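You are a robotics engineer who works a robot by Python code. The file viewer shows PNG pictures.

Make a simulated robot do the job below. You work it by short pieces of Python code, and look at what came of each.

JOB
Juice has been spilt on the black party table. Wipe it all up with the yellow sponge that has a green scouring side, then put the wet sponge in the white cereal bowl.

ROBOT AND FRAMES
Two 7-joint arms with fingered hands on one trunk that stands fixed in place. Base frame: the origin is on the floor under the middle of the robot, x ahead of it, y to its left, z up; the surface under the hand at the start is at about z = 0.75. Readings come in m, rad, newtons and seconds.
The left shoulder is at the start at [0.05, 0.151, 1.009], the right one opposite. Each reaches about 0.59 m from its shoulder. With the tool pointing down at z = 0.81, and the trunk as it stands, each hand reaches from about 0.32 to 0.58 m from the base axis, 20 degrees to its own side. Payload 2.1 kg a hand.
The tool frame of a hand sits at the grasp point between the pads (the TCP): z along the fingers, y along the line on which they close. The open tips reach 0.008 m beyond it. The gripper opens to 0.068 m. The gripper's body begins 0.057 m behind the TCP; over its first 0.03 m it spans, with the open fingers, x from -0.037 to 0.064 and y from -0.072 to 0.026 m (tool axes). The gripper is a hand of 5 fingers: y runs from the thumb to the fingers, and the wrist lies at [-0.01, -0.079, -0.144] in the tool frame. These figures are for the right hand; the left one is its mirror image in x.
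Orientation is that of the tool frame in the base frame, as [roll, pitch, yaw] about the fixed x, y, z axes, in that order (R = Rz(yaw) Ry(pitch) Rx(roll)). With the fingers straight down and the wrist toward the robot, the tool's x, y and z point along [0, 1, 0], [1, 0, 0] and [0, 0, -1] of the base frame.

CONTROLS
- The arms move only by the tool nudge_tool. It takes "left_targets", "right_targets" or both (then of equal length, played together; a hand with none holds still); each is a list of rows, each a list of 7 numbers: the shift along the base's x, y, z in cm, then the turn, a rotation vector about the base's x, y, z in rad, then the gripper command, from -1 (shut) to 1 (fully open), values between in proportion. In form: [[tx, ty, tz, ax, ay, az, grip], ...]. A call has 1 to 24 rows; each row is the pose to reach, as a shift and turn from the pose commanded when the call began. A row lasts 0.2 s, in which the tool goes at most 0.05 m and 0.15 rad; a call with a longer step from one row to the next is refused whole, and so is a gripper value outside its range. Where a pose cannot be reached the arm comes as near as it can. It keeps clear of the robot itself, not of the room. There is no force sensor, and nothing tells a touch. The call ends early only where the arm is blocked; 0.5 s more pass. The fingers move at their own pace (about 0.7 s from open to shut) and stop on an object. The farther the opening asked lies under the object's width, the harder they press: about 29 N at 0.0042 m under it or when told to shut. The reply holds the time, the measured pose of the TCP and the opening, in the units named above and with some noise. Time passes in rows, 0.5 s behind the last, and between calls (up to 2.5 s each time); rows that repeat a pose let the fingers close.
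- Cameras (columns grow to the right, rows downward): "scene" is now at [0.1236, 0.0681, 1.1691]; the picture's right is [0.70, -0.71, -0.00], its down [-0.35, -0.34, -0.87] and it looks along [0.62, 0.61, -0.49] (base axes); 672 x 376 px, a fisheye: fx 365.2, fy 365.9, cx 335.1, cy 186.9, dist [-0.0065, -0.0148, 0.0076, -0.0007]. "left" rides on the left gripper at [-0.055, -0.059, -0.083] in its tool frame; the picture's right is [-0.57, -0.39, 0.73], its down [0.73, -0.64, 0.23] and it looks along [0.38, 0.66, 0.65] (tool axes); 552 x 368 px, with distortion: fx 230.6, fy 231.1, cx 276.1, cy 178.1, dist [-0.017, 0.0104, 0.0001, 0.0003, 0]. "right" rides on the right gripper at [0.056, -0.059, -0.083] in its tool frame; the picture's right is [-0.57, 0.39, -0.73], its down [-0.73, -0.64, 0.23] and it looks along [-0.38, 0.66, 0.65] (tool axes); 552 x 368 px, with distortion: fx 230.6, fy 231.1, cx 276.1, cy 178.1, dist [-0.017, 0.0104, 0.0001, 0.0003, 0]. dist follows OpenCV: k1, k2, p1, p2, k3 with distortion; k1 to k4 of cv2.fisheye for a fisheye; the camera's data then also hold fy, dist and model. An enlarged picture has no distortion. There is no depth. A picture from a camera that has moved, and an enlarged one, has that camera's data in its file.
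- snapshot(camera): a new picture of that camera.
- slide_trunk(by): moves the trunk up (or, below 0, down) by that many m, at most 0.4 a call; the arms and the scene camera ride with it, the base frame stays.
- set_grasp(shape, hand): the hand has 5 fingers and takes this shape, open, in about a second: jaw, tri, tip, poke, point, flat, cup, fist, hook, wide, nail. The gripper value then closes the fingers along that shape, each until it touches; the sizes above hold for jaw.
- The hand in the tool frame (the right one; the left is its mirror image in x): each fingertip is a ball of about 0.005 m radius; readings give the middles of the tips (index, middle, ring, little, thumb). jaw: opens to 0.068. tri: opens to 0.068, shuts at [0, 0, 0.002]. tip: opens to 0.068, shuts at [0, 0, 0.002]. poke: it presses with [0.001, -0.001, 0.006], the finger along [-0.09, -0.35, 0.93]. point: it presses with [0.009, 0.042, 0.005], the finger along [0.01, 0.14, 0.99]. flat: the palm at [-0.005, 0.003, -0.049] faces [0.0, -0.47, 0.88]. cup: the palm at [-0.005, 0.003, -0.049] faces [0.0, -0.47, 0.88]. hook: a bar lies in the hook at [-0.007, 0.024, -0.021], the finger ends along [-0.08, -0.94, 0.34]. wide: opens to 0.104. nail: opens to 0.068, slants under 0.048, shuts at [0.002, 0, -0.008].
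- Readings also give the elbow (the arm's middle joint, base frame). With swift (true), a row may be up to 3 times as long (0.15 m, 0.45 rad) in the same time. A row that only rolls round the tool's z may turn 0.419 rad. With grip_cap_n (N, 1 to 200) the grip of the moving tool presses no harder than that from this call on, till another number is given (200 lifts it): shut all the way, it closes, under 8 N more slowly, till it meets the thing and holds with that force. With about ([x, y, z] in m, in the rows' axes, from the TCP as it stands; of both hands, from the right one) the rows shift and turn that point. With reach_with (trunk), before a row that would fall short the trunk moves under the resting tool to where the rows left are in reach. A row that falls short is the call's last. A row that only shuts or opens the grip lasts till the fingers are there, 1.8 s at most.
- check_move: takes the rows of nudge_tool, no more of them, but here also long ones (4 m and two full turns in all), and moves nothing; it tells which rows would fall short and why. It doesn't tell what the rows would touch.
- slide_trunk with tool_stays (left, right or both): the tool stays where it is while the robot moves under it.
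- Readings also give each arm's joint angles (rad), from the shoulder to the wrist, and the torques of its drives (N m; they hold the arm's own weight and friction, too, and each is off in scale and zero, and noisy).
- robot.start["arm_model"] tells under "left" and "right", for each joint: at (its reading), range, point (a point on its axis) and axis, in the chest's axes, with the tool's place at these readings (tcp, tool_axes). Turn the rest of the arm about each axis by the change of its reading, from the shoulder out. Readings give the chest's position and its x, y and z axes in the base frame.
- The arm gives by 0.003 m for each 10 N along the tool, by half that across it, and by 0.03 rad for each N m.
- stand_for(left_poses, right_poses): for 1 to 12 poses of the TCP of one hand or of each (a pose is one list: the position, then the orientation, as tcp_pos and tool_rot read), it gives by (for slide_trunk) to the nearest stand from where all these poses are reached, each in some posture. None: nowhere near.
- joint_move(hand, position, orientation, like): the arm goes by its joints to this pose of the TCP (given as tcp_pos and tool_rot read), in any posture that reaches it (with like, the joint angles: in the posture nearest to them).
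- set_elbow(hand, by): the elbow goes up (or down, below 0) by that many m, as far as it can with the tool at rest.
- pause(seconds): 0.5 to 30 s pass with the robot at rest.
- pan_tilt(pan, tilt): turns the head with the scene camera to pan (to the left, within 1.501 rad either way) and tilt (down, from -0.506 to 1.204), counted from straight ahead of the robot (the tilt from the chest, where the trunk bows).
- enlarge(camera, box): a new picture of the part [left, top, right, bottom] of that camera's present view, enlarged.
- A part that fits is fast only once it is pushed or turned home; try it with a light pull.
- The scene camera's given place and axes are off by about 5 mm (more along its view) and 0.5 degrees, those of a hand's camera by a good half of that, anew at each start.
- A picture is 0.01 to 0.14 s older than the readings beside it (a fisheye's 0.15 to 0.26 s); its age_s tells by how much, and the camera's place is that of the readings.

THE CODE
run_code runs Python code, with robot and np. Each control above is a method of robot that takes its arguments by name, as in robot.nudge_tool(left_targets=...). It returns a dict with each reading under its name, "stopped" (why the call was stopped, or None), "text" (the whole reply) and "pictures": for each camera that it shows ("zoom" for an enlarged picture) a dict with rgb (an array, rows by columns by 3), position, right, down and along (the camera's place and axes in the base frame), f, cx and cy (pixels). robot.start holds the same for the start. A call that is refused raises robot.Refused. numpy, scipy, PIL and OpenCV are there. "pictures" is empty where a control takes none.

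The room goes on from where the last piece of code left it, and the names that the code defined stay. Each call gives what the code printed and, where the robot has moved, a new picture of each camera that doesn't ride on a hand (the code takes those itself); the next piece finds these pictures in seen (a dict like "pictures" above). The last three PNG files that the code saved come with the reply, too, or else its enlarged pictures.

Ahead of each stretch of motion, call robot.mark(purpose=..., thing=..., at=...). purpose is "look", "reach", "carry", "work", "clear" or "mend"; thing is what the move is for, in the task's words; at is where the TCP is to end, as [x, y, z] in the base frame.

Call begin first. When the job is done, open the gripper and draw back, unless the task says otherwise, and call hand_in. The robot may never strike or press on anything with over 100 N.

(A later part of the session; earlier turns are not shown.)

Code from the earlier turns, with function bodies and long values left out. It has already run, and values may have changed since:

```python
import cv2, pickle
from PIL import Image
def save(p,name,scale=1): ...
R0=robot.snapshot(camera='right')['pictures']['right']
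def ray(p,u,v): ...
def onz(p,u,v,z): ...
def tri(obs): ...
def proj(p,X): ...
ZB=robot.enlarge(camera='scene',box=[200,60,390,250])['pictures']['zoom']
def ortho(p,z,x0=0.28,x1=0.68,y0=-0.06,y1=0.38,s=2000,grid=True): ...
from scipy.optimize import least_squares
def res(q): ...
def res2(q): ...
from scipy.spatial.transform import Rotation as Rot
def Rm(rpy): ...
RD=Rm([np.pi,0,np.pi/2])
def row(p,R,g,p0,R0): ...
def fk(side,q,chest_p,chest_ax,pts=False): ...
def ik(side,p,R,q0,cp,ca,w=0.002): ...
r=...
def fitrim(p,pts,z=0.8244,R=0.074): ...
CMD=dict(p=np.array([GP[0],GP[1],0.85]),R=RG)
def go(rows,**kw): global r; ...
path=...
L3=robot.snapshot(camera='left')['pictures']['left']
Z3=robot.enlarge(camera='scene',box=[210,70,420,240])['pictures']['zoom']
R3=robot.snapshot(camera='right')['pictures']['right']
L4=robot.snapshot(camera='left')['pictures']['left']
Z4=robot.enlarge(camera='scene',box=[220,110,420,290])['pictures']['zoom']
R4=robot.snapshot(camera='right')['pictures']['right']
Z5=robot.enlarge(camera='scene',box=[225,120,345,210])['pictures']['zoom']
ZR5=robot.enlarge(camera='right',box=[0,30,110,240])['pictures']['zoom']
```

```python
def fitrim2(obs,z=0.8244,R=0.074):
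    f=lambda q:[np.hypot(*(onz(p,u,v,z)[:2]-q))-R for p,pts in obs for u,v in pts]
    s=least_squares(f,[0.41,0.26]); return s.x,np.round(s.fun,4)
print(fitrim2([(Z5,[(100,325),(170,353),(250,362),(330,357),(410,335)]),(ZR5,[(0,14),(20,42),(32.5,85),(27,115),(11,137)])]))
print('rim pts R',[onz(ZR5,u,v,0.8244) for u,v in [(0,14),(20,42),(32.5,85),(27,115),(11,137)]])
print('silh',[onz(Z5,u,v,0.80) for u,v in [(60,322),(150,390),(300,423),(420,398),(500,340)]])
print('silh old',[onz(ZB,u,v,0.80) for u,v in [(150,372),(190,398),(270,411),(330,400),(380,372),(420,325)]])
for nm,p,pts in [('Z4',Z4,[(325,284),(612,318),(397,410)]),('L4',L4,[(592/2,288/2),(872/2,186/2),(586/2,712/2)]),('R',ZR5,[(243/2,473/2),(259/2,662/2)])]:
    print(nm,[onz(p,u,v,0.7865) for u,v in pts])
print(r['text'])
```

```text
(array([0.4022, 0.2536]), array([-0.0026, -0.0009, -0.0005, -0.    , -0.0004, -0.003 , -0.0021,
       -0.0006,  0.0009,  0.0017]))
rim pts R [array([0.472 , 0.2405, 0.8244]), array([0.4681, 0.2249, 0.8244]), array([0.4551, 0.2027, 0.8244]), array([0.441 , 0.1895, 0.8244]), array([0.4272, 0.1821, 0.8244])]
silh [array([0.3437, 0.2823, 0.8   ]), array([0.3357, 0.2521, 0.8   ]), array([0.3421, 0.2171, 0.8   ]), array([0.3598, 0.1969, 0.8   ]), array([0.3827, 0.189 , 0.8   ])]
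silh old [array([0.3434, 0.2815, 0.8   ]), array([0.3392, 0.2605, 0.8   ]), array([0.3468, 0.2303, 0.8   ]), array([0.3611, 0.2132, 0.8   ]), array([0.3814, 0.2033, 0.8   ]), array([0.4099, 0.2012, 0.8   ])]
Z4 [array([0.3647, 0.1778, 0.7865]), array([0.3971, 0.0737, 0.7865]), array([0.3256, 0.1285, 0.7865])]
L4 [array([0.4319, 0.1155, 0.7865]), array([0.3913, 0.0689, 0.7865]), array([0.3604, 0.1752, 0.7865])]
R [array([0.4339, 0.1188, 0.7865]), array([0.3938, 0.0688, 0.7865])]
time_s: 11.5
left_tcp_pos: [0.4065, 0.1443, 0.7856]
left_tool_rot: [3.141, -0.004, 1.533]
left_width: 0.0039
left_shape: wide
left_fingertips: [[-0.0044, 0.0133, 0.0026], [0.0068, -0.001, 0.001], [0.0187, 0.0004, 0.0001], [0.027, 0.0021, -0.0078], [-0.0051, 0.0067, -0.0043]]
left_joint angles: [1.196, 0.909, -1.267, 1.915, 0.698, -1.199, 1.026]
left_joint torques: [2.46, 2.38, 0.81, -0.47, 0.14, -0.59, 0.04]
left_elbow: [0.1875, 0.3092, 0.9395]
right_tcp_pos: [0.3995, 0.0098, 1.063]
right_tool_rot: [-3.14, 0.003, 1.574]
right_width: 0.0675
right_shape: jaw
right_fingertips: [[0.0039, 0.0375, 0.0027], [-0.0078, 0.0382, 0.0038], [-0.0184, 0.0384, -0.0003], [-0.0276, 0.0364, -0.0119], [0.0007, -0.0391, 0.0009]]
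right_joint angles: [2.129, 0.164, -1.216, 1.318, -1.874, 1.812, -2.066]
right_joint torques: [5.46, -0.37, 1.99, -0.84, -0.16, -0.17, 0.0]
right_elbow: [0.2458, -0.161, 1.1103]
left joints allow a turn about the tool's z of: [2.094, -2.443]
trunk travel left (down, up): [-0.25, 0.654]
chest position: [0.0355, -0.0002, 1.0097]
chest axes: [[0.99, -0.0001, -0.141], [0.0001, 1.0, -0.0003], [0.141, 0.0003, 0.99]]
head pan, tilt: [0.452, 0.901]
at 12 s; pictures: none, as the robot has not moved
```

```python
def RY(a): return Rot.from_euler('z',a)*RD
YG=0.873
xt=np.array([-np.sin(YG),np.cos(YG)]); SC=np.array([0.3775,0.1235]); G2=SC-0.006*xt
A=[((0.407,0.141,0.797),RY(0.04),-0.9),((0.405,0.135,0.804),RY(0.18),-0.9),((0.403,0.132,0.805),RY(0.32),-0.9),((0.402,0.131,0.805),RY(0.46),-0.9),
((0.402,0.133,0.805),RY(0.60),-0.9),((0.402,0.137,0.804),RY(0.74),-0.9),((0.402,0.143,0.804),RY(YG),-0.9),((0.403,0.149,0.804),RY(YG),-0.9),((0.404,0.155,0.804),RY(YG),-0.9),((0.405,0.160,0.804),RY(YG),-0.9),((0.4055,0.1635,0.804),RY(YG),-0.9),((0.4055,0.1645,0.804),RY(YG),-0.9)]
B=[((0.401,0.153,0.807),RY(YG),-0.9),((0.392,0.136,0.811),RY(YG),-0.2),((0.385,0.124,0.812),RY(YG),0.45),((G2[0],G2[1],0.810),RY(YG),0.6)]
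C=[((G2[0],G2[1],0.768),RY(YG),0.6),((0.41,0.16,0.768),RY(0),0.0),((0.45,0.13,0.768),RY(0),0.0),((0.36,0.13,0.768),RY(0),0.0),((0.40,0.14,0.87),RY(0),0.0),((0.407,0.27,0.87),RY(0),0.0),((0.407,0.27,0.80),RY(0),0.0)]
c=robot.check_move(left_targets=[row(p,R,g,CMD['p'],CMD['R']) for p,R,g in A+B+C]); print(c['text'],G2)
if 'every row is in reach' in c['text']:
    robot.mark(purpose="mend", thing="white cereal bowl", at=[0.4055,0.1645,0.804])
    go(A)
    robot.mark(purpose="mend", thing="yellow sponge", at=[G2[0],G2[1],0.768])
    go(B)
    L6=robot.snapshot(camera='left')['pictures']['left']; save(L6,'l.png',2)
    Z6=robot.enlarge(camera='scene',box=[200,70,420,280])['pictures']['zoom']; save(Z6,'z.png')
```

```text
every row is in reach
left fingertips at the last pose, as now bent (base frame): [[0.418, 0.265, 0.798], [0.401, 0.277, 0.801], [0.408, 0.288, 0.8], [0.409, 0.297, 0.808], [0.417, 0.266, 0.805]] [0.3821 0.1196]
stopped None t 14.8 cmd [0.4055 0.1645 0.804 ] tcp [0.405, 0.1645, 0.8036] [-3.138, -0.001, 2.439] w 0.0048
tips [[-0.0035, 0.0066, 0.0031], [0.0083, 0.0072, 0.0031], [0.0183, 0.007, 0.0001], [0.0281, 0.0092, -0.0082], [-0.0003, -0.0075, 0.002]] tq [4.07, 0.92, 1.29, -0.18, -0.15, -0.15, 0.08] elbow [0.2193, 0.2707, 0.9296]
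stopped None t 16.1 cmd [0.3821 0.1196 0.81  ] tcp [0.3821, 0.1194, 0.8099] [-3.139, 0.001, 2.447] w 0.0762
tips [[-0.0038, 0.0456, -0.0023], [0.007, 0.0449, -0.0008], [0.0183, 0.0447, -0.003], [0.0277, 0.0407, -0.0149], [-0.0003, -0.0455, -0.0019]] tq [4.43, 0.26, 1.57, 0.08, -0.09, -0.03, 0.06] elbow [0.2327, 0.2471, 0.9373]
at 16 s; pictures: scene, l.png, z.png
```

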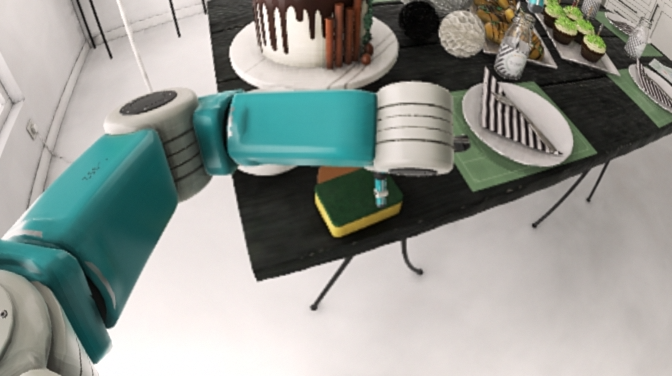

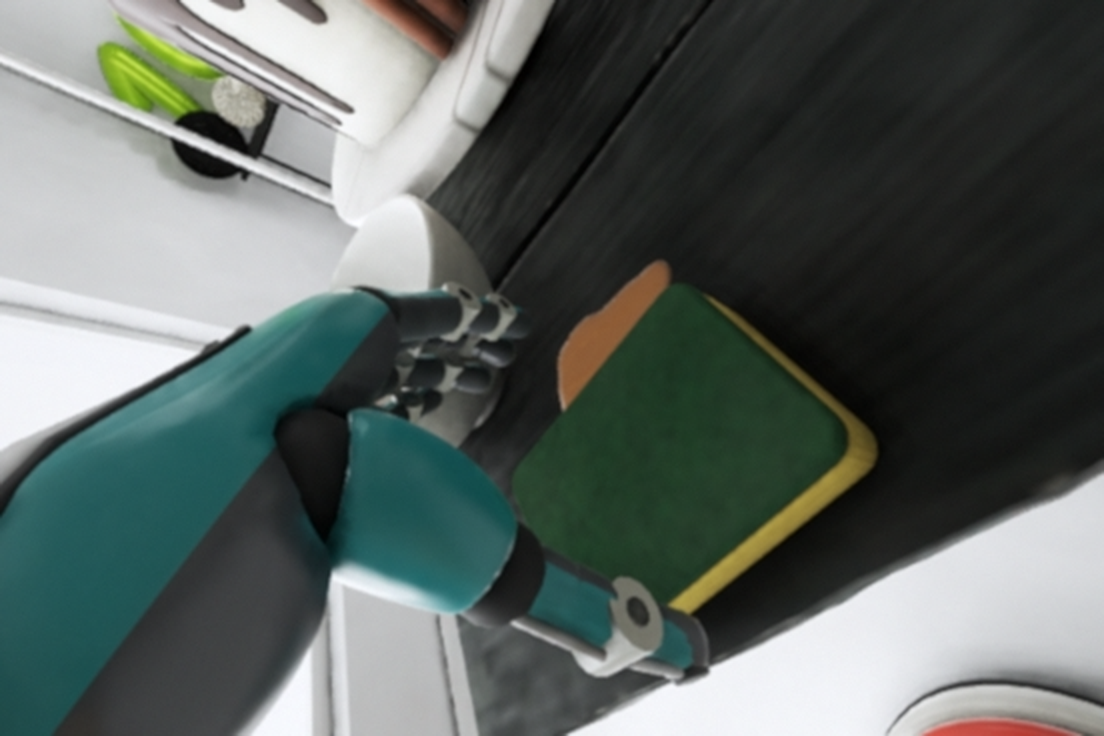

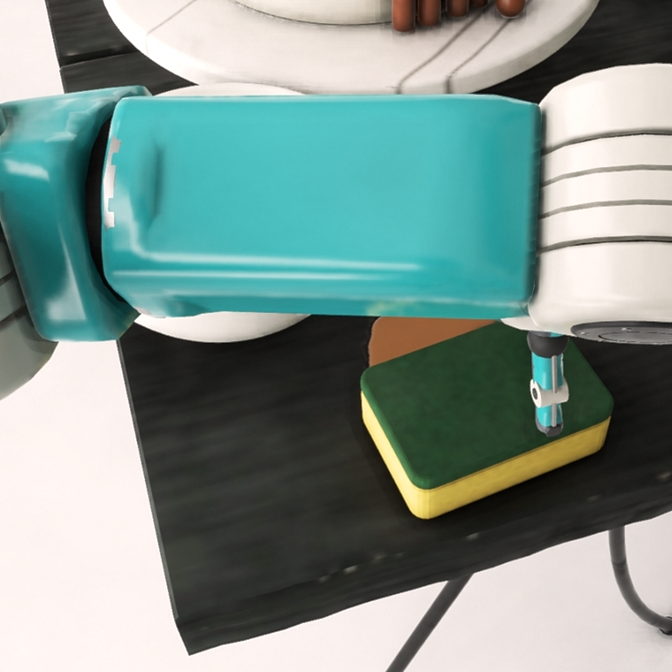

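```python
L6=robot.snapshot(camera='left')['pictures']['left']
print('silh',[onz(Z6,u,v,0.80) for u,v in [(135,319),(180,337),(225,342),(270,334),(306,316)]])
print('far rim',[onz(Z6,u,v,0.8244) for u,v in [(155,95),(190,87),(230,84),(270,87),(305,95)]])
print(fitrim2([(Z6,[(155,95),(190,87),(230,84),(270,87),(305,95)]),(L6,[(335/2,280/2),(360/2,228/2),(405/2,195/2),(428/2,220/2),(436/2,260/2)])]))
def silfit(p,pts,z=0.80,R=0.0685):
    f=lambda q:[np.hypot(*(onz(p,u,v,z)[:2]-q))-R for u,v in pts]
    s=least_squares(f,[0.41,0.27]); return s.x,np.round(s.fun,4)
print(silfit(ZB,[(190,398),(230,408),(270,411),(330,400),(380,372)]),silfit(Z6,[(135,319),(180,337),(225,342),(270,334),(306,316)]))
im=ortho(L6,0.787,0.30,0.46,0.05,0.20,4000)
def px(X,x1=0.46,y1=0.20,s=4000): return (int((y1-X[1])*s),int((x1-X[0])*s))
Rt=Rm(r['left_tool_rot']).as_matrix()
for t in r['left_fingertips']: cv2.circle(im,px(np.array(r['left_tcp_pos'])+Rt@t),20,(255,0,255),2)
cv2.circle(im,px(r['left_tcp_pos']),4,(255,0,255),2)
Image.fromarray(np.hstack([im,ortho(L6,0.755,0.33,0.49,0.08,0.26,4000)[:im.shape[0]]])).save('o1.png')
print(r['left_width'])
```

```text
silh [array([0.3388, 0.2727, 0.8   ]), array([0.3387, 0.2495, 0.8   ]), array([0.3446, 0.2308, 0.8   ]), array([0.3567, 0.216 , 0.8   ]), array([0.3722, 0.2073, 0.8   ])]
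far rim [array([0.4467, 0.3313, 0.8244]), array([0.4594, 0.3196, 0.8244]), array([0.4699, 0.3033, 0.8244]), array([0.4764, 0.2844, 0.8244]), array([0.4783, 0.2658, 0.8244])]
(array([0.4041, 0.2623]), array([ 0.0072,  0.0056,  0.0035,  0.0016,  0.0003, -0.0112, -0.0048,
       -0.0027, -0.0005,  0.0026]))
(array([0.4066, 0.2656]), array([-0.0009, -0.0001,  0.0009,  0.001 , -0.0012])) (array([0.4056, 0.2651]), array([-0.0012,  0.0002,  0.0015,  0.0008, -0.0017]))
Traceback (most recent call last):
  File "code22", line 14, in <module>
    Image.fromarray(np.hstack([im,ortho(L6,0.755,0.33,0.49,0.08,0.26,4000)[:im.shape[0]]])).save('o1.png')
                    ~~~~~~~~~^^^^^^^^^^^^^^^^^^^^^^^^^^^^^^^^^^^^^^^^^^^^^^^^^^^^^^^^^^^^^
ValueError: all the input array dimensions except for the concatenation axis must match exactly, but along dimension 0, the array at index 0 has size 641 and the array at index 1 has size 640
at 16 s; pictures: none, as the robot has not moved
```

```python
Image.fromarray(im).save('o1.png')
Image.fromarray(ortho(L6,0.755,0.33,0.49,0.08,0.26,4000)).save('o2.png')
```

```text
at 16 s; pictures: o1.png, o2.png
```

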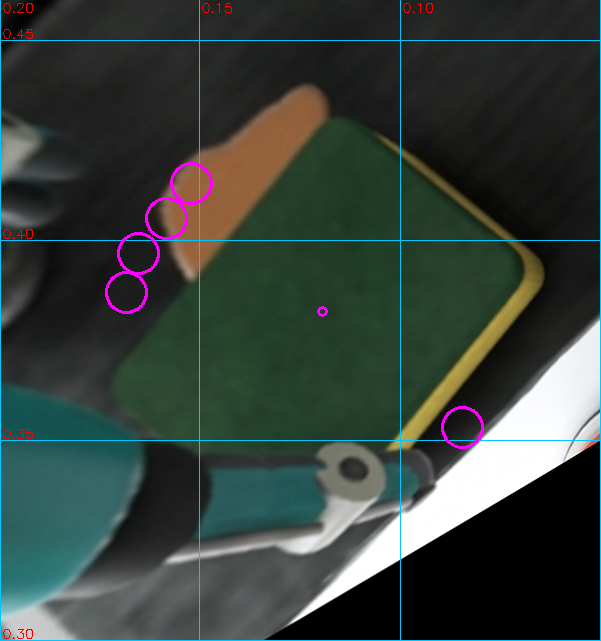

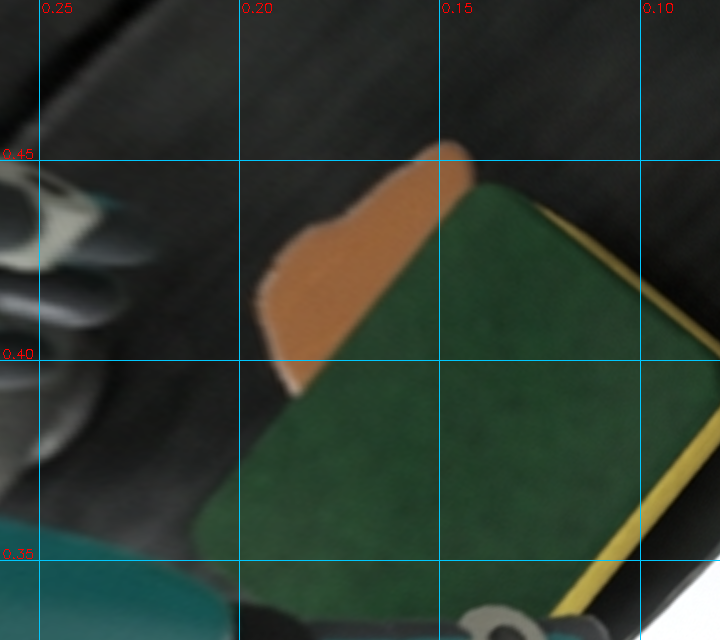

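```python
robot.mark(purpose="mend", thing="yellow sponge", at=[G2[0],G2[1],0.768])
R_=RY(YG)
go([((G2[0],G2[1],0.793),R_,0.6),((G2[0],G2[1],0.777),R_,0.6),((G2[0],G2[1],0.769),R_,0.55),((G2[0],G2[1],0.768),R_,0.4),((G2[0],G2[1],0.768),R_,0.0)],grip_cap_n=12)
L7=robot.snapshot(camera='left')['pictures']['left']; save(L7,'l.png',2)
Z7=robot.enlarge(camera='scene',box=[290,140,430,260])['pictures']['zoom']; save(Z7,'z.png')
```

```text
stopped None t 18.4 cmd [0.3821 0.1196 0.768 ] tcp [0.3809, 0.1201, 0.7674] [-3.139, 0.001, 2.447] w 0.048
tips [[-0.0027, 0.0224, 0.0033], [0.0068, 0.0244, 0.0023], [0.0183, 0.0254, 0.0007], [0.0267, 0.023, -0.007], [-0.0014, -0.026, 0.0031]] tq [4.31, 0.12, 1.29, -0.07, -0.08, 0.23, 0.07] elbow [0.2304, 0.2474, 0.929]
at 19 s; pictures: scene, l.png, z.png
```

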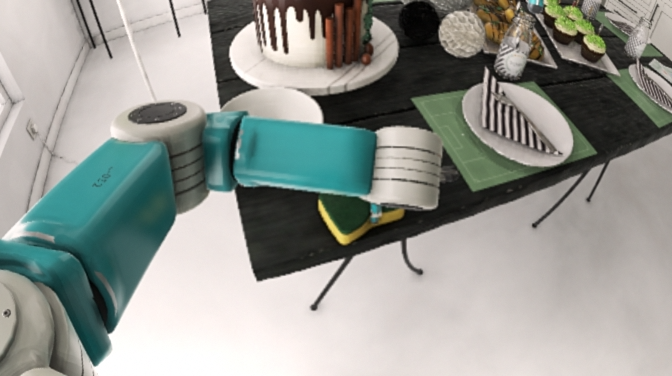

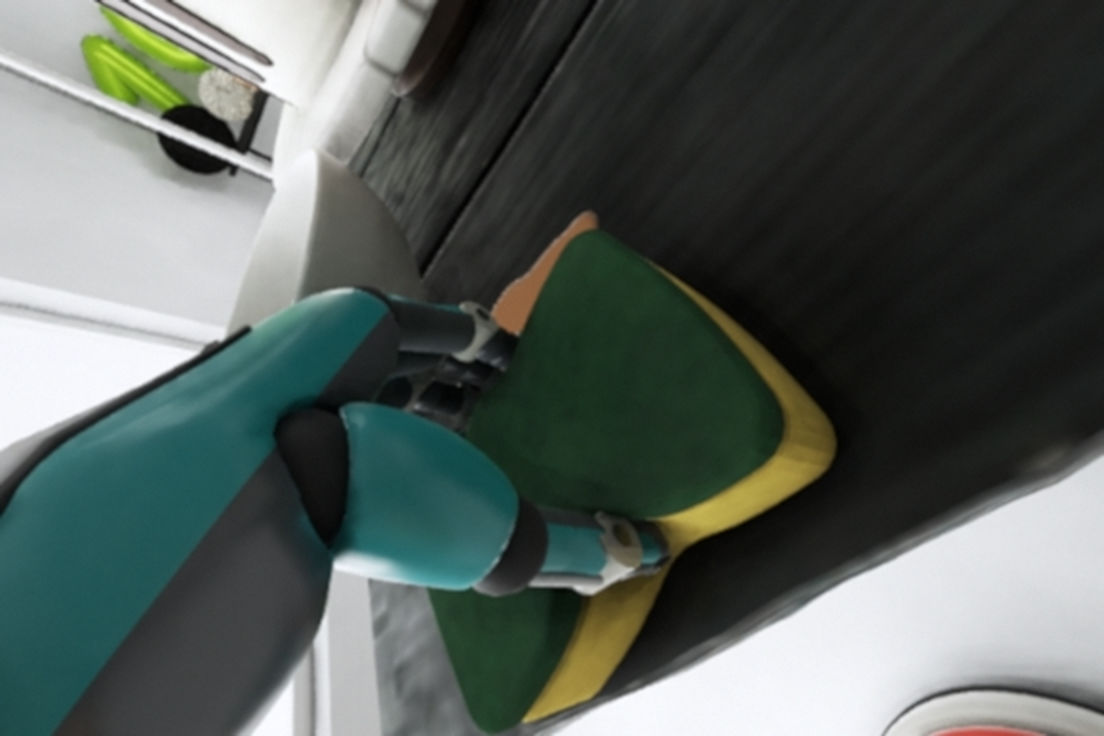

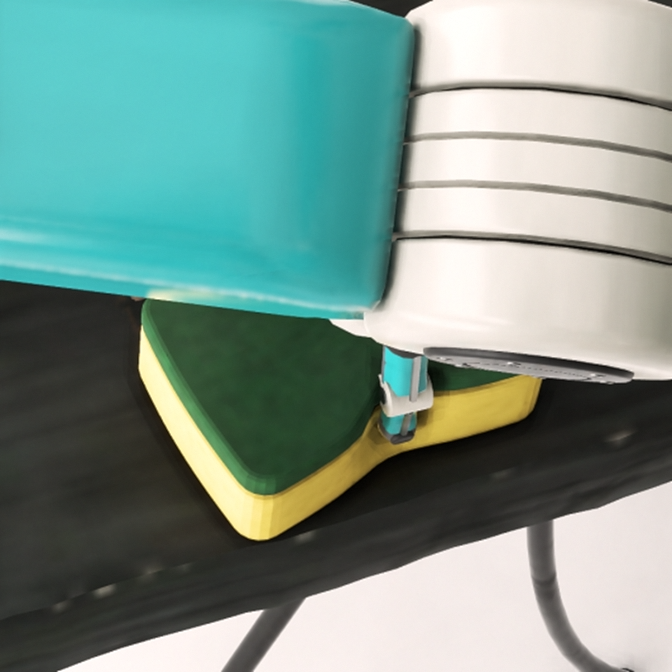

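```python
s=robot.snapshot(camera='left'); L8=s['pictures']['left']; save(L8,'l.png',2)
print(s['text'])
Z8=robot.enlarge(camera='scene',box=[290,140,430,260])['pictures']['zoom']; save(Z8,'z.png')
Image.fromarray(np.hstack([ortho(p,0.787,0.30,0.46,0.05,0.20,3000) for p in (L8,Z8)])).save('o1.png')
```

```text
taken
at 19 s; pictures: l.png, z.png, o1.png
```

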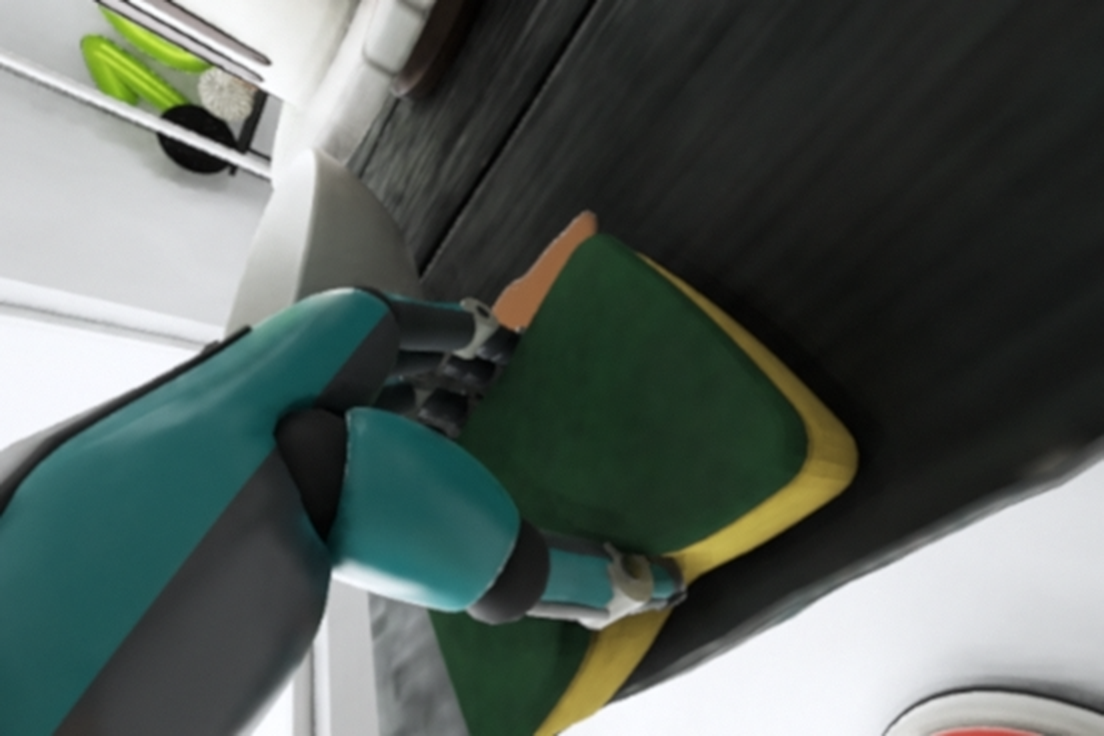

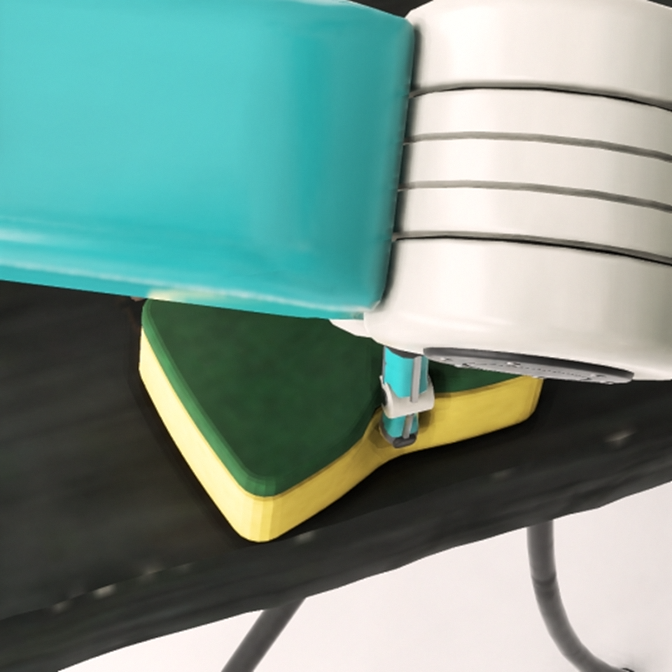

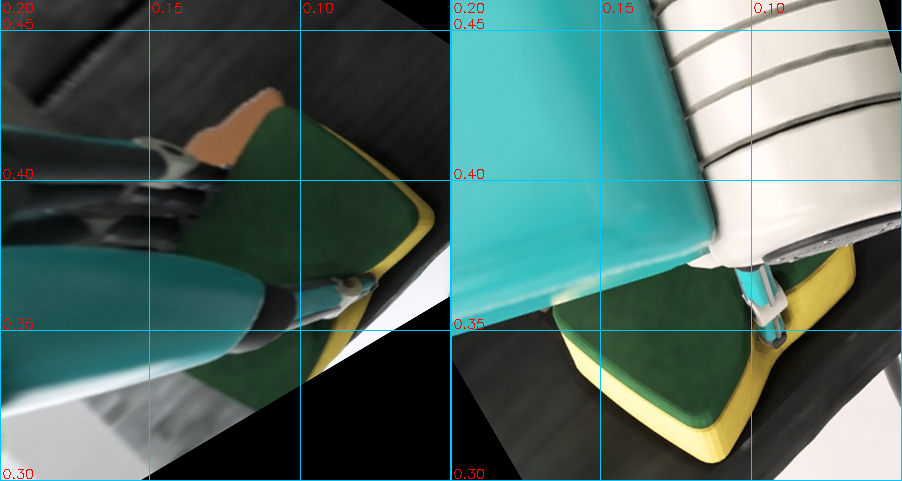

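```python
s=robot.snapshot(camera='left'); L9=s['pictures']['left']; save(L9,'l.png',2)
print({k:v for k,v in s.items() if k!='pictures'})
print(open('now.json').read()[:1500])
```

```text
{'stopped': None, 'text': 'taken', 'taken': ''}
{"scene": "pics/059_scene"}
at 19 s; pictures: l.png
```

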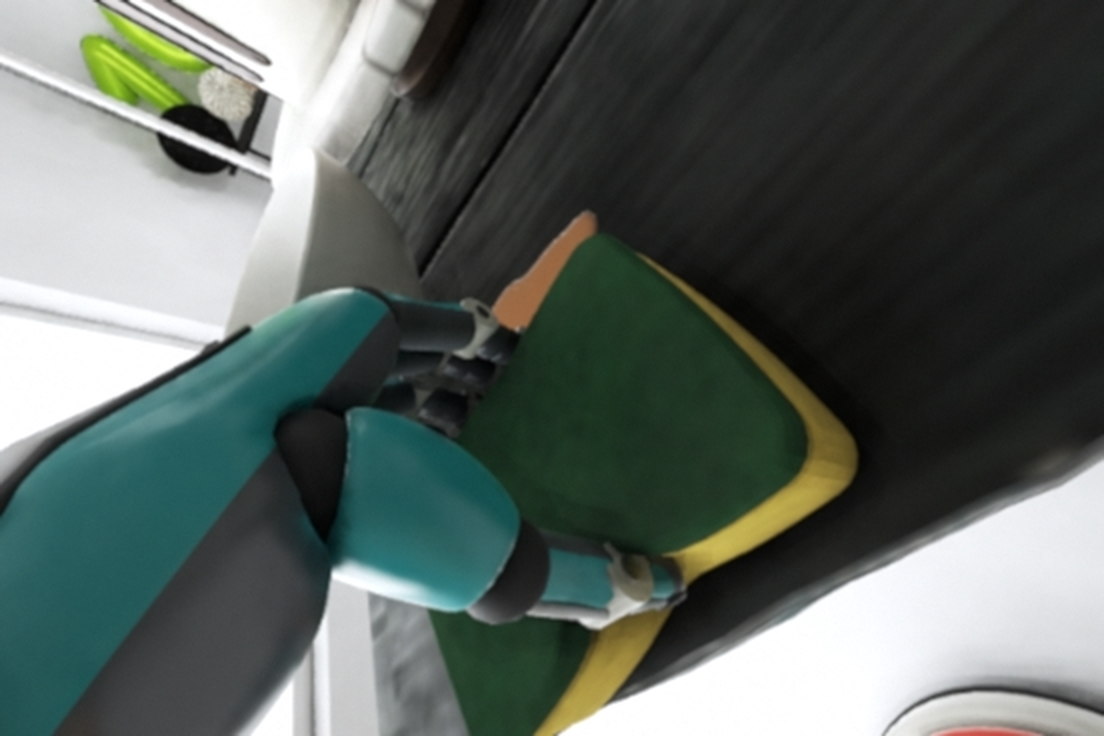

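```python
robot.mark(purpose="work", thing="juice spill", at=[0.421,0.149,0.766])
g=0.0
rows=[((0.383,0.1195,0.774),RY(0.86),g),((0.387,0.120,0.777),RY(0.74),g),((0.393,0.122,0.777),RY(0.60),g),((0.400,0.125,0.777),RY(0.46),g),((0.407,0.130,0.777),RY(0.32),g),((0.413,0.136,0.777),RY(0.18),g),((0.418,0.141,0.776),RY(0.06),g),((0.420,0.145,0.773),RY(0.0),g),((0.421,0.148,0.769),RY(0.0),g),((0.421,0.149,0.766),RY(0.0),g)]
go(rows)
L10=robot.snapshot(camera='left')['pictures']['left']; save(L10,'l.png',2)
Z10=robot.enlarge(camera='scene',box=[260,110,430,260])['pictures']['zoom']; save(Z10,'z.png')
```

```text
stopped None t 21.3 cmd [0.421 0.149 0.766] tcp [0.4204, 0.1505, 0.7671] [-3.141, 0.0, 1.569] w 0.0487
tips [[-0.0041, 0.0242, 0.003], [0.0089, 0.0234, 0.0022], [0.0185, 0.0215, -0.0004], [0.0288, 0.0197, -0.0078], [-0.0011, -0.0369, 0.0012]] tq [3.78, 1.18, 1.32, -0.22, -0.08, 0.07, 0.11] elbow [0.2001, 0.3003, 0.9551]
at 21 s; pictures: scene, l.png, z.png
```

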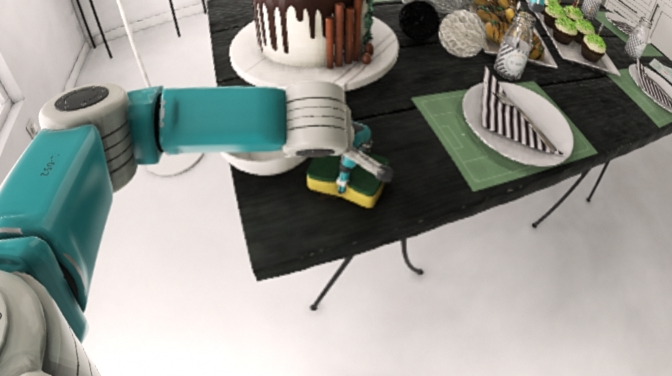

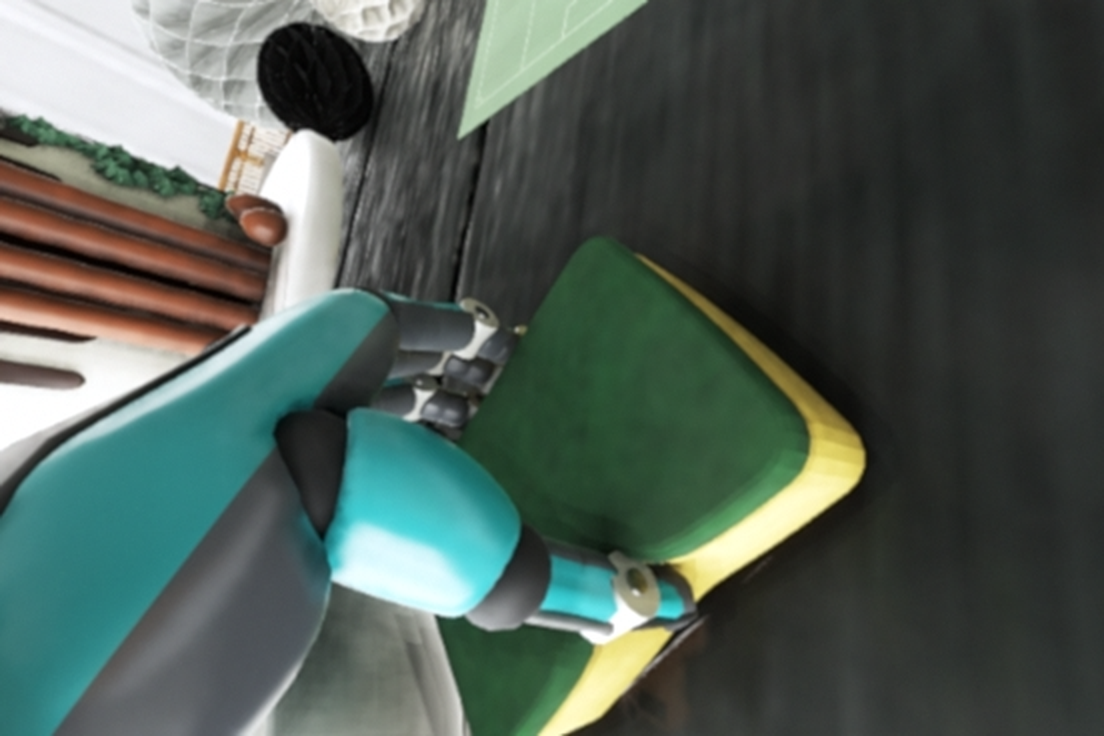

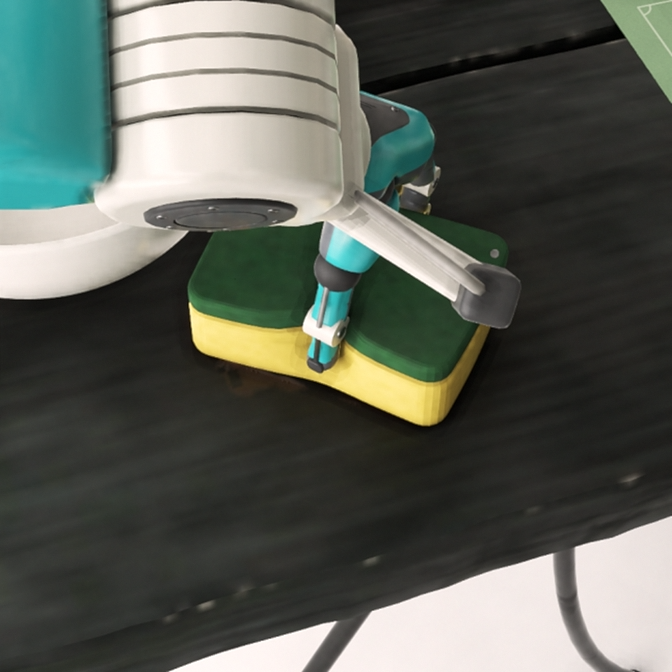

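```python
def boost(im,g=3.0):
    return np.clip(im.astype(float)*g,0,255).astype(np.uint8)
def red(im):
    f=cv2.GaussianBlur(im.astype(np.float32),(0,0),2); d=f[...,0]-f[...,1]
    return cv2.cvtColor(np.clip(128+d*12,0,255).astype(np.uint8),cv2.COLOR_GRAY2RGB)
a=ortho(Z10,0.755,0.28,0.50,0.04,0.26,2500,grid=False); b=ortho(L10,0.755,0.28,0.50,0.04,0.26,2500,grid=False)
ag=ortho(Z10,0.755,0.28,0.50,0.04,0.26,2500); bg=ortho(L10,0.755,0.28,0.50,0.04,0.26,2500)
Image.fromarray(np.vstack([np.hstack([boost(ag),boost(bg,2)]),np.hstack([red(a),red(b)])])).save('o1.png')
```

```text
at 21 s; pictures: o1.png
```

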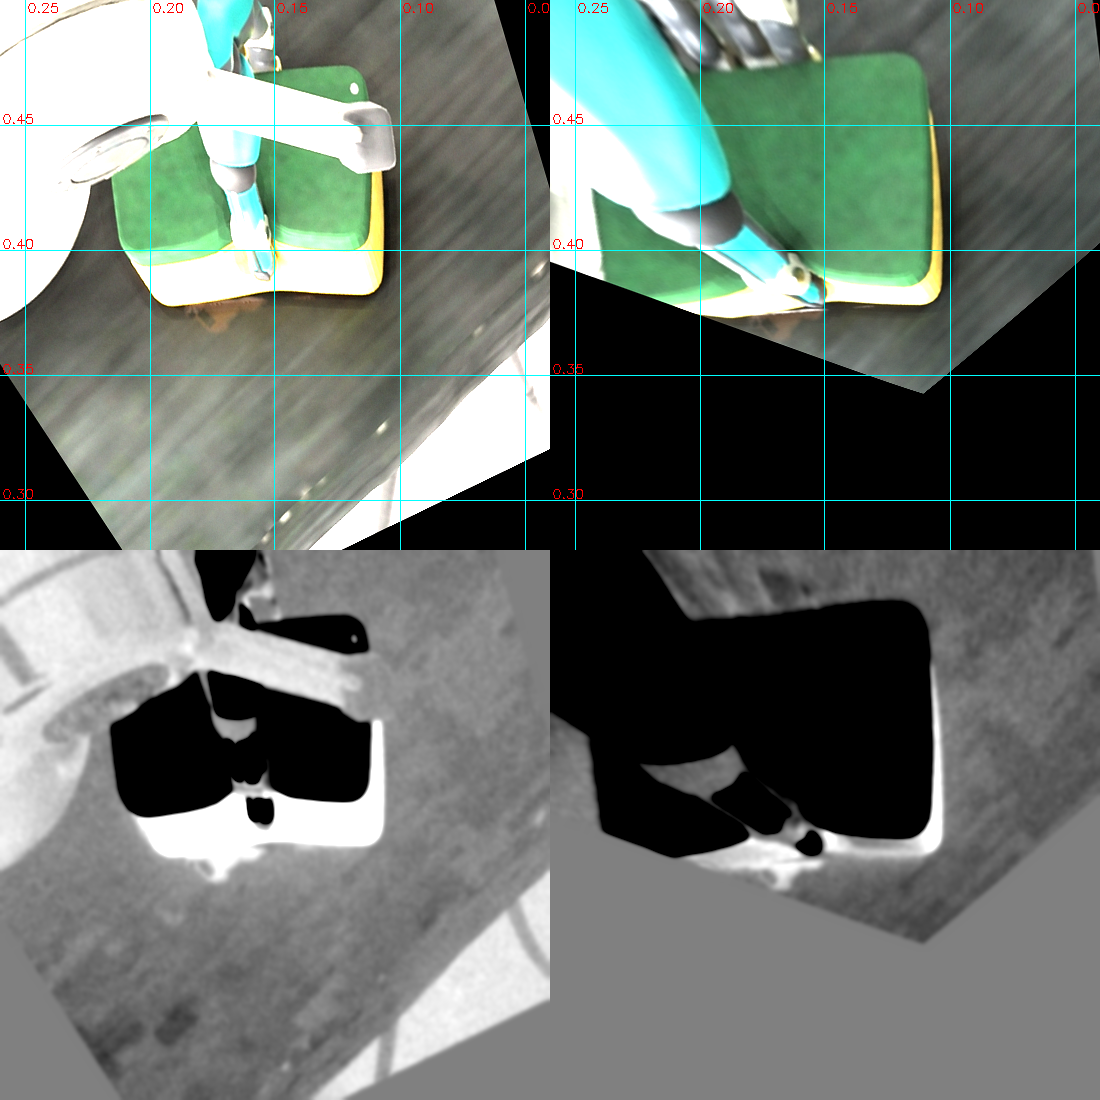

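```python
robot.mark(purpose="work", thing="juice spill", at=[0.368,0.152,0.7645])
zw=0.7645
xy=[(0.425,0.149),(0.432,0.149),(0.440,0.149),(0.447,0.150),(0.452,0.151),(0.453,0.152),(0.449,0.152),(0.442,0.151),(0.434,0.150),(0.426,0.1495),(0.418,0.149),(0.410,0.149),(0.402,0.149),(0.394,0.149),(0.386,0.150),(0.379,0.151),(0.373,0.152),(0.369,0.152),(0.368,0.152)]
go([((x,y,zw),RY(0),g) for x,y in xy])
L11=robot.snapshot(camera='left')['pictures']['left']; save(L11,'l.png',2)
Z11=robot.enlarge(camera='scene',box=[250,110,430,270])['pictures']['zoom']; save(Z11,'z.png')
R11=robot.snapshot(camera='right')['pictures']['right']; save(R11,'r.png',2)
```

```text
stopped None t 25.3 cmd [0.368  0.152  0.7645] tcp [0.3675, 0.1523, 0.7646] [-3.139, 0.0, 1.569] w 0.0487
tips [[-0.004, 0.0251, 0.0027], [0.0089, 0.0234, 0.0022], [0.0185, 0.0215, -0.0004], [0.0288, 0.0197, -0.0078], [-0.0011, -0.0369, 0.0012]] tq [2.53, 1.31, 0.94, 0.28, 0.1, 0.01, 0.06] elbow [0.1739, 0.3244, 0.9562]
at 25 s; pictures: scene, l.png, z.png, r.png
```

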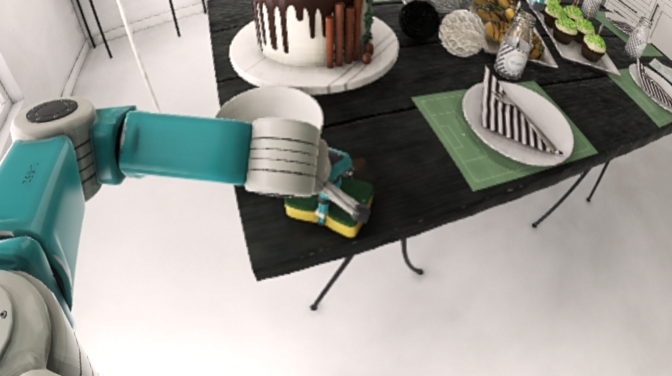

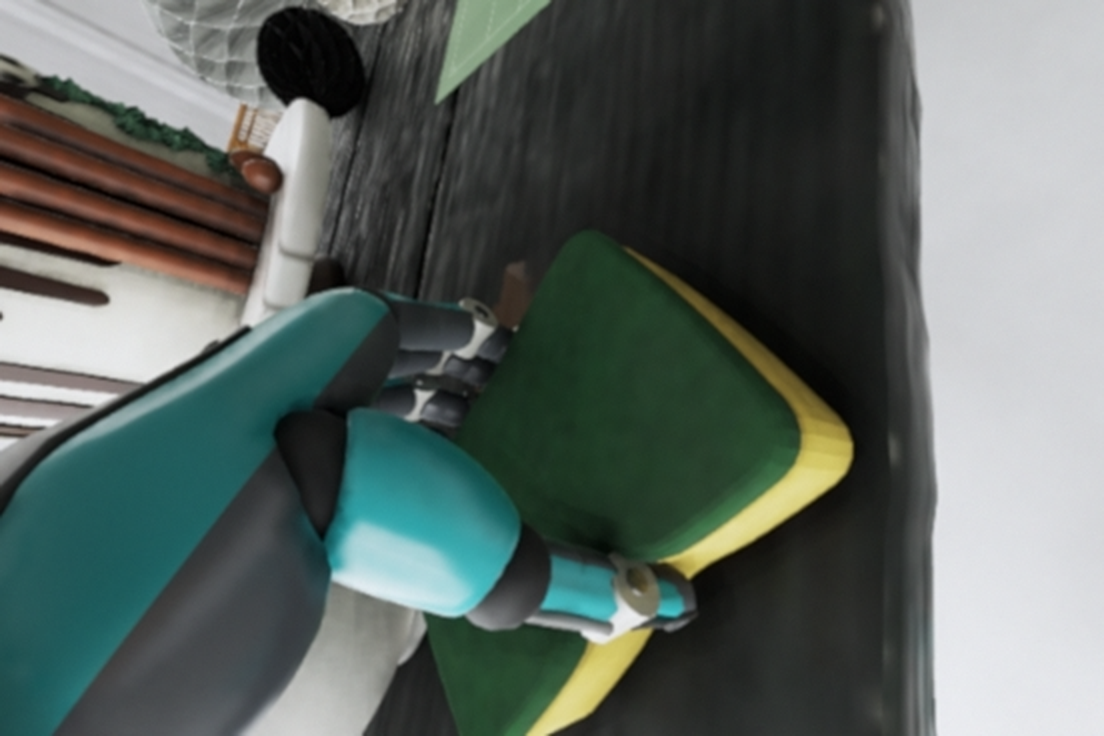

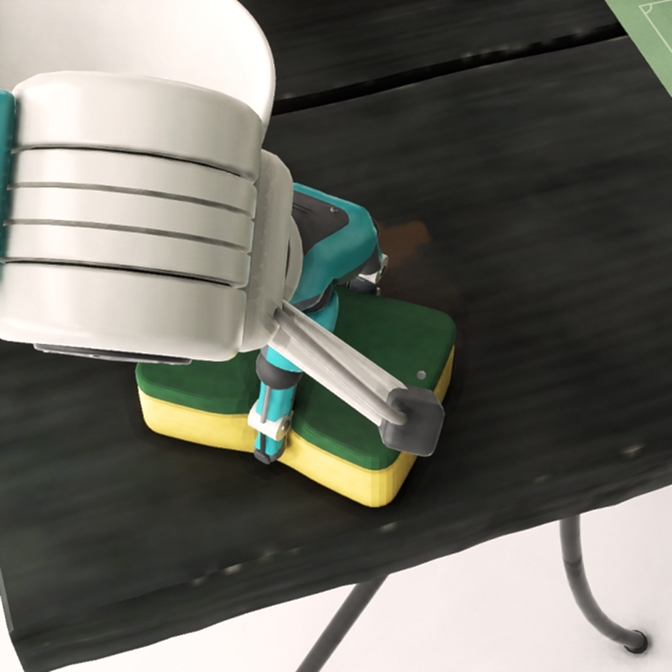

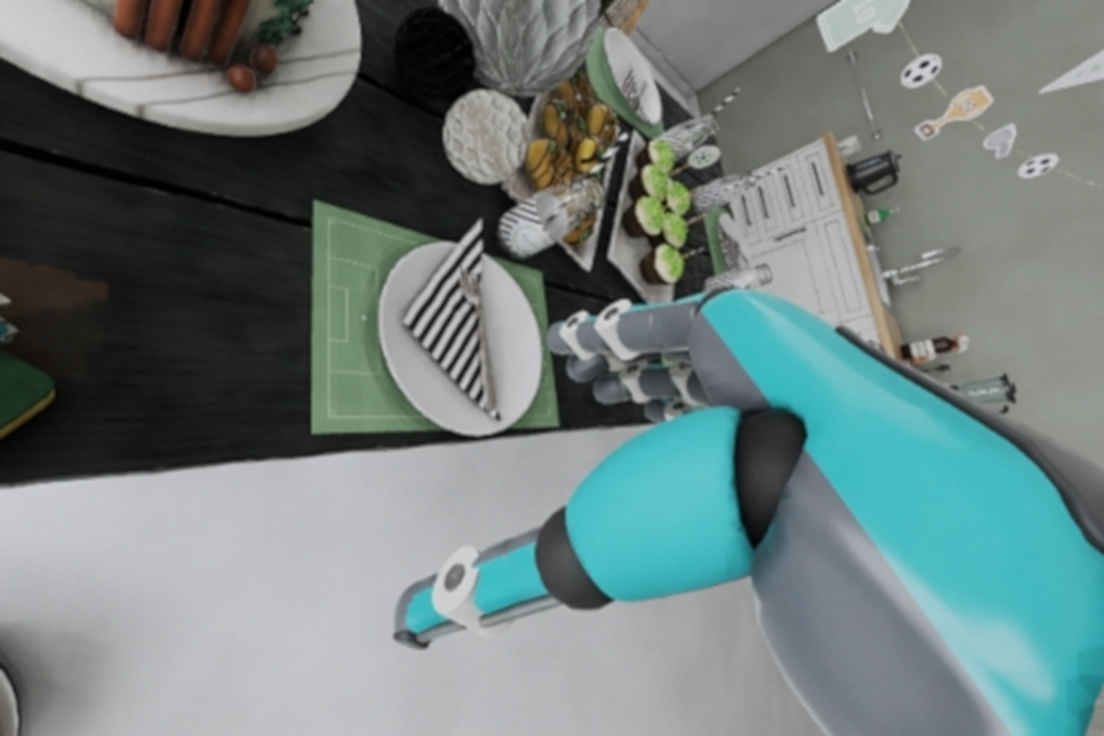

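```python
zw=0.764
def stroke(a,b,n):
    t=(1-np.cos(np.linspace(0,np.pi,n+1)[1:]))/2*0.6+np.linspace(0,1,n+1)[1:]*0.4
    return [tuple(np.array(a)+(np.array(b)-np.array(a))*s) for s in t]
robot.mark(purpose="work", thing="juice spill", at=[0.382,0.1495,zw])
xy=stroke((0.368,0.1505),(0.462,0.1495),10)+stroke((0.462,0.1495),(0.382,0.1495),9)
go([((x,y,zw),RY(0),g) for x,y in xy])
R12=robot.snapshot(camera='right')['pictures']['right']
robot.mark(purpose="work", thing="juice spill", at=[0.468,0.085,zw])
xy=[(0.386,0.148),(0.394,0.146),(0.404,0.145),(0.415,0.145),(0.426,0.145),(0.437,0.144),(0.447,0.141),(0.456,0.135),(0.463,0.126),(0.467,0.115),(0.468,0.103),(0.468,0.092),(0.468,0.085)]
go([((x,y,zw),RY(0),g) for x,y in xy])
L13=robot.snapshot(camera='left')['pictures']['left']
Z13=robot.enlarge(camera='scene',box=[270,110,430,250])['pictures']['zoom']; save(Z13,'z.png')
Image.fromarray(np.hstack([boost(ortho(p,0.755,0.33,0.51,0.08,0.24,2500)) for p in (R11,R12,Z13)])).save('o1.png')
save(L13,'l.png',2)
```

```text
stopped None t 29.4 cmd [0.382  0.1495 0.764 ] tcp [0.3817, 0.1489, 0.7645] [-3.139, 0.0, 1.569] w 0.0485
tips [[-0.004, 0.0251, 0.0027], [0.0089, 0.0234, 0.0022], [0.0185, 0.0215, -0.0004], [0.0288, 0.0197, -0.0078], [-0.0011, -0.0369, 0.0012]] tq [2.67, 0.94, 0.98, 0.12, 0.18, -0.12, 0.07] elbow [0.1858, 0.3192, 0.9508]
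stopped None t 32.5 cmd [0.468 0.085 0.764] tcp [0.4678, 0.0858, 0.7647] [-3.139, 0.0, 1.569] w 0.0485
tips [[-0.0026, 0.0241, 0.0032], [0.0089, 0.0234, 0.0022], [0.0185, 0.0215, -0.0004], [0.0288, 0.0197, -0.0078], [-0.0005, -0.0375, 0.0013]] tq [4.25, -0.72, 1.41, -0.11, 0.03, 0.34, 0.12] elbow [0.2458, 0.2337, 0.9465]
at 32 s; pictures: scene, z.png, o1.png, l.png
```

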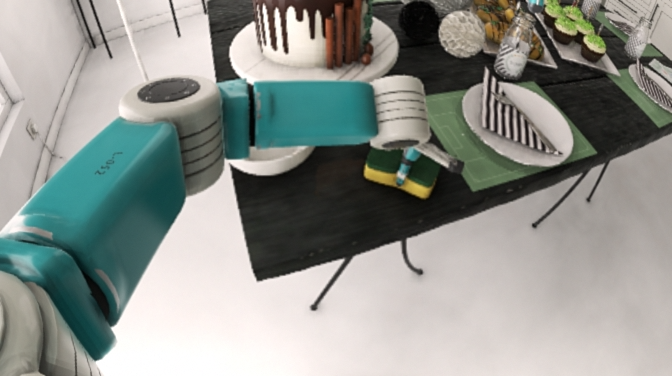

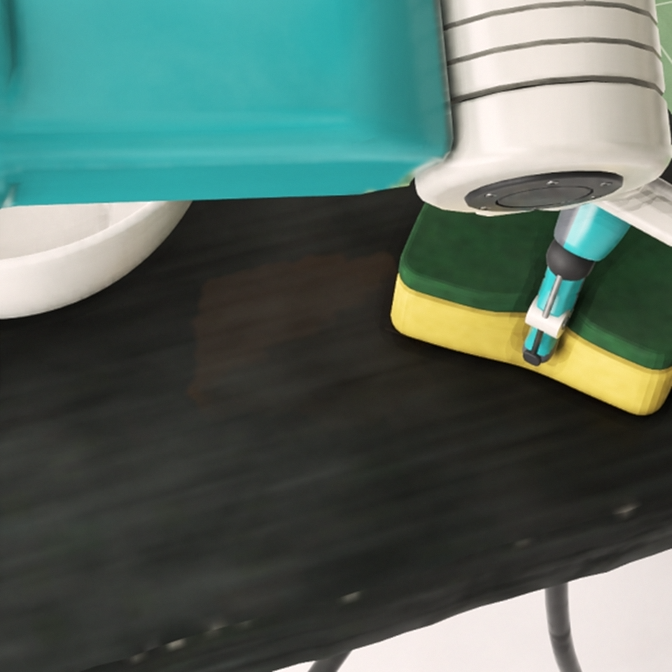

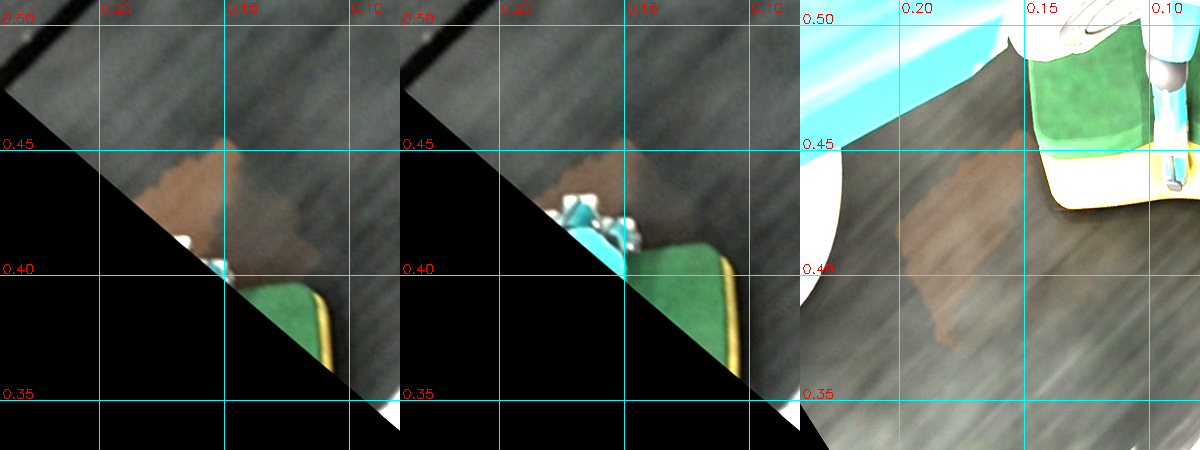

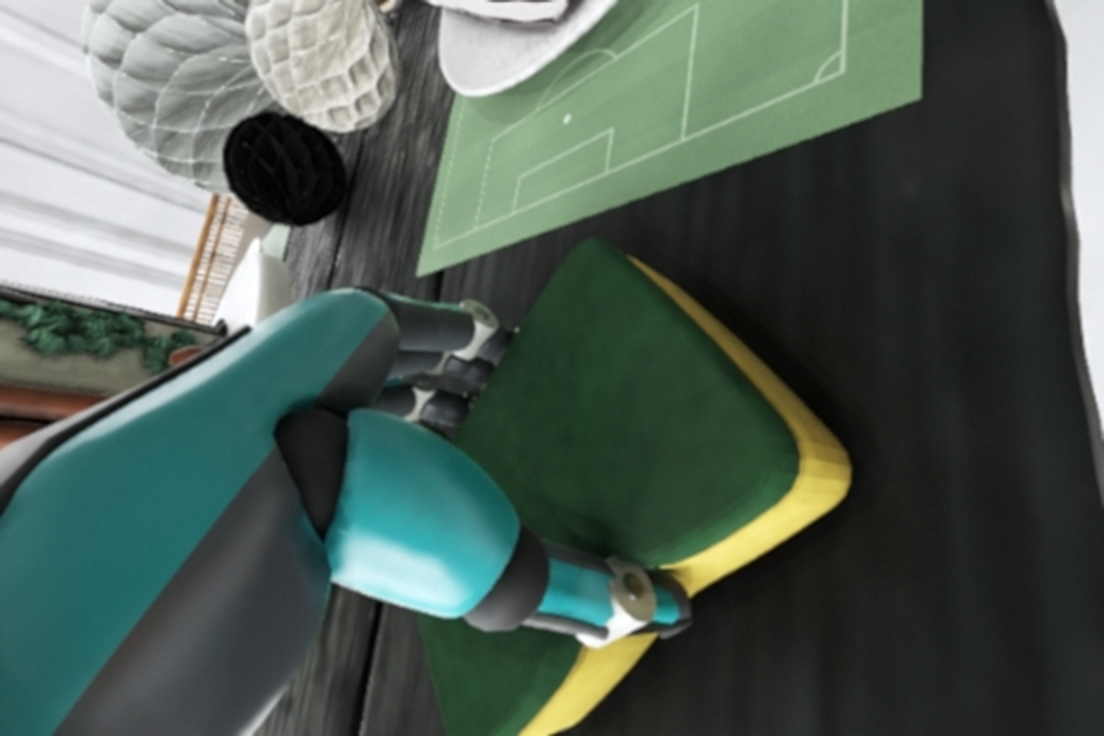

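```python
def samp(p,x,y,h=0.005):
    im=ortho(p,0.755,x-h,x+h,y-h,y+h,2000,grid=False).reshape(-1,3).mean(0); return im
for nm,p in (('R0',R0),('R11',R11),('R12',R12),('Z11',Z11),('Z13',Z13)):
    print(nm,[np.round(samp(p,x,y),0) for x,y in [(0.438,0.16),(0.42,0.13),(0.47,0.17),(0.42,0.19),(0.385,0.18)]])
```

```text
R0 [array([102.,  73.,  51.]), array([110.,  76.,  50.]), array([27., 29., 27.]), array([0., 0., 0.]), array([0., 0., 0.])]
R11 [array([49., 38., 30.]), array([29., 28., 25.]), array([29., 31., 29.]), array([0., 0., 0.]), array([0., 0., 0.])]
R12 [array([41., 33., 27.]), array([22., 21., 19.]), array([29., 31., 29.]), array([0., 0., 0.]), array([0., 0., 0.])]
Z11 [array([52., 69., 62.]), array([37., 47., 33.]), array([37., 38., 34.]), array([128., 125., 110.]), array([155., 149., 136.])]
Z13 [array([53., 46., 38.]), array([36., 32., 26.]), array([38., 38., 34.]), array([50., 43., 37.]), array([55., 52., 45.])]
at 32 s; pictures: none, as the robot has not moved
```

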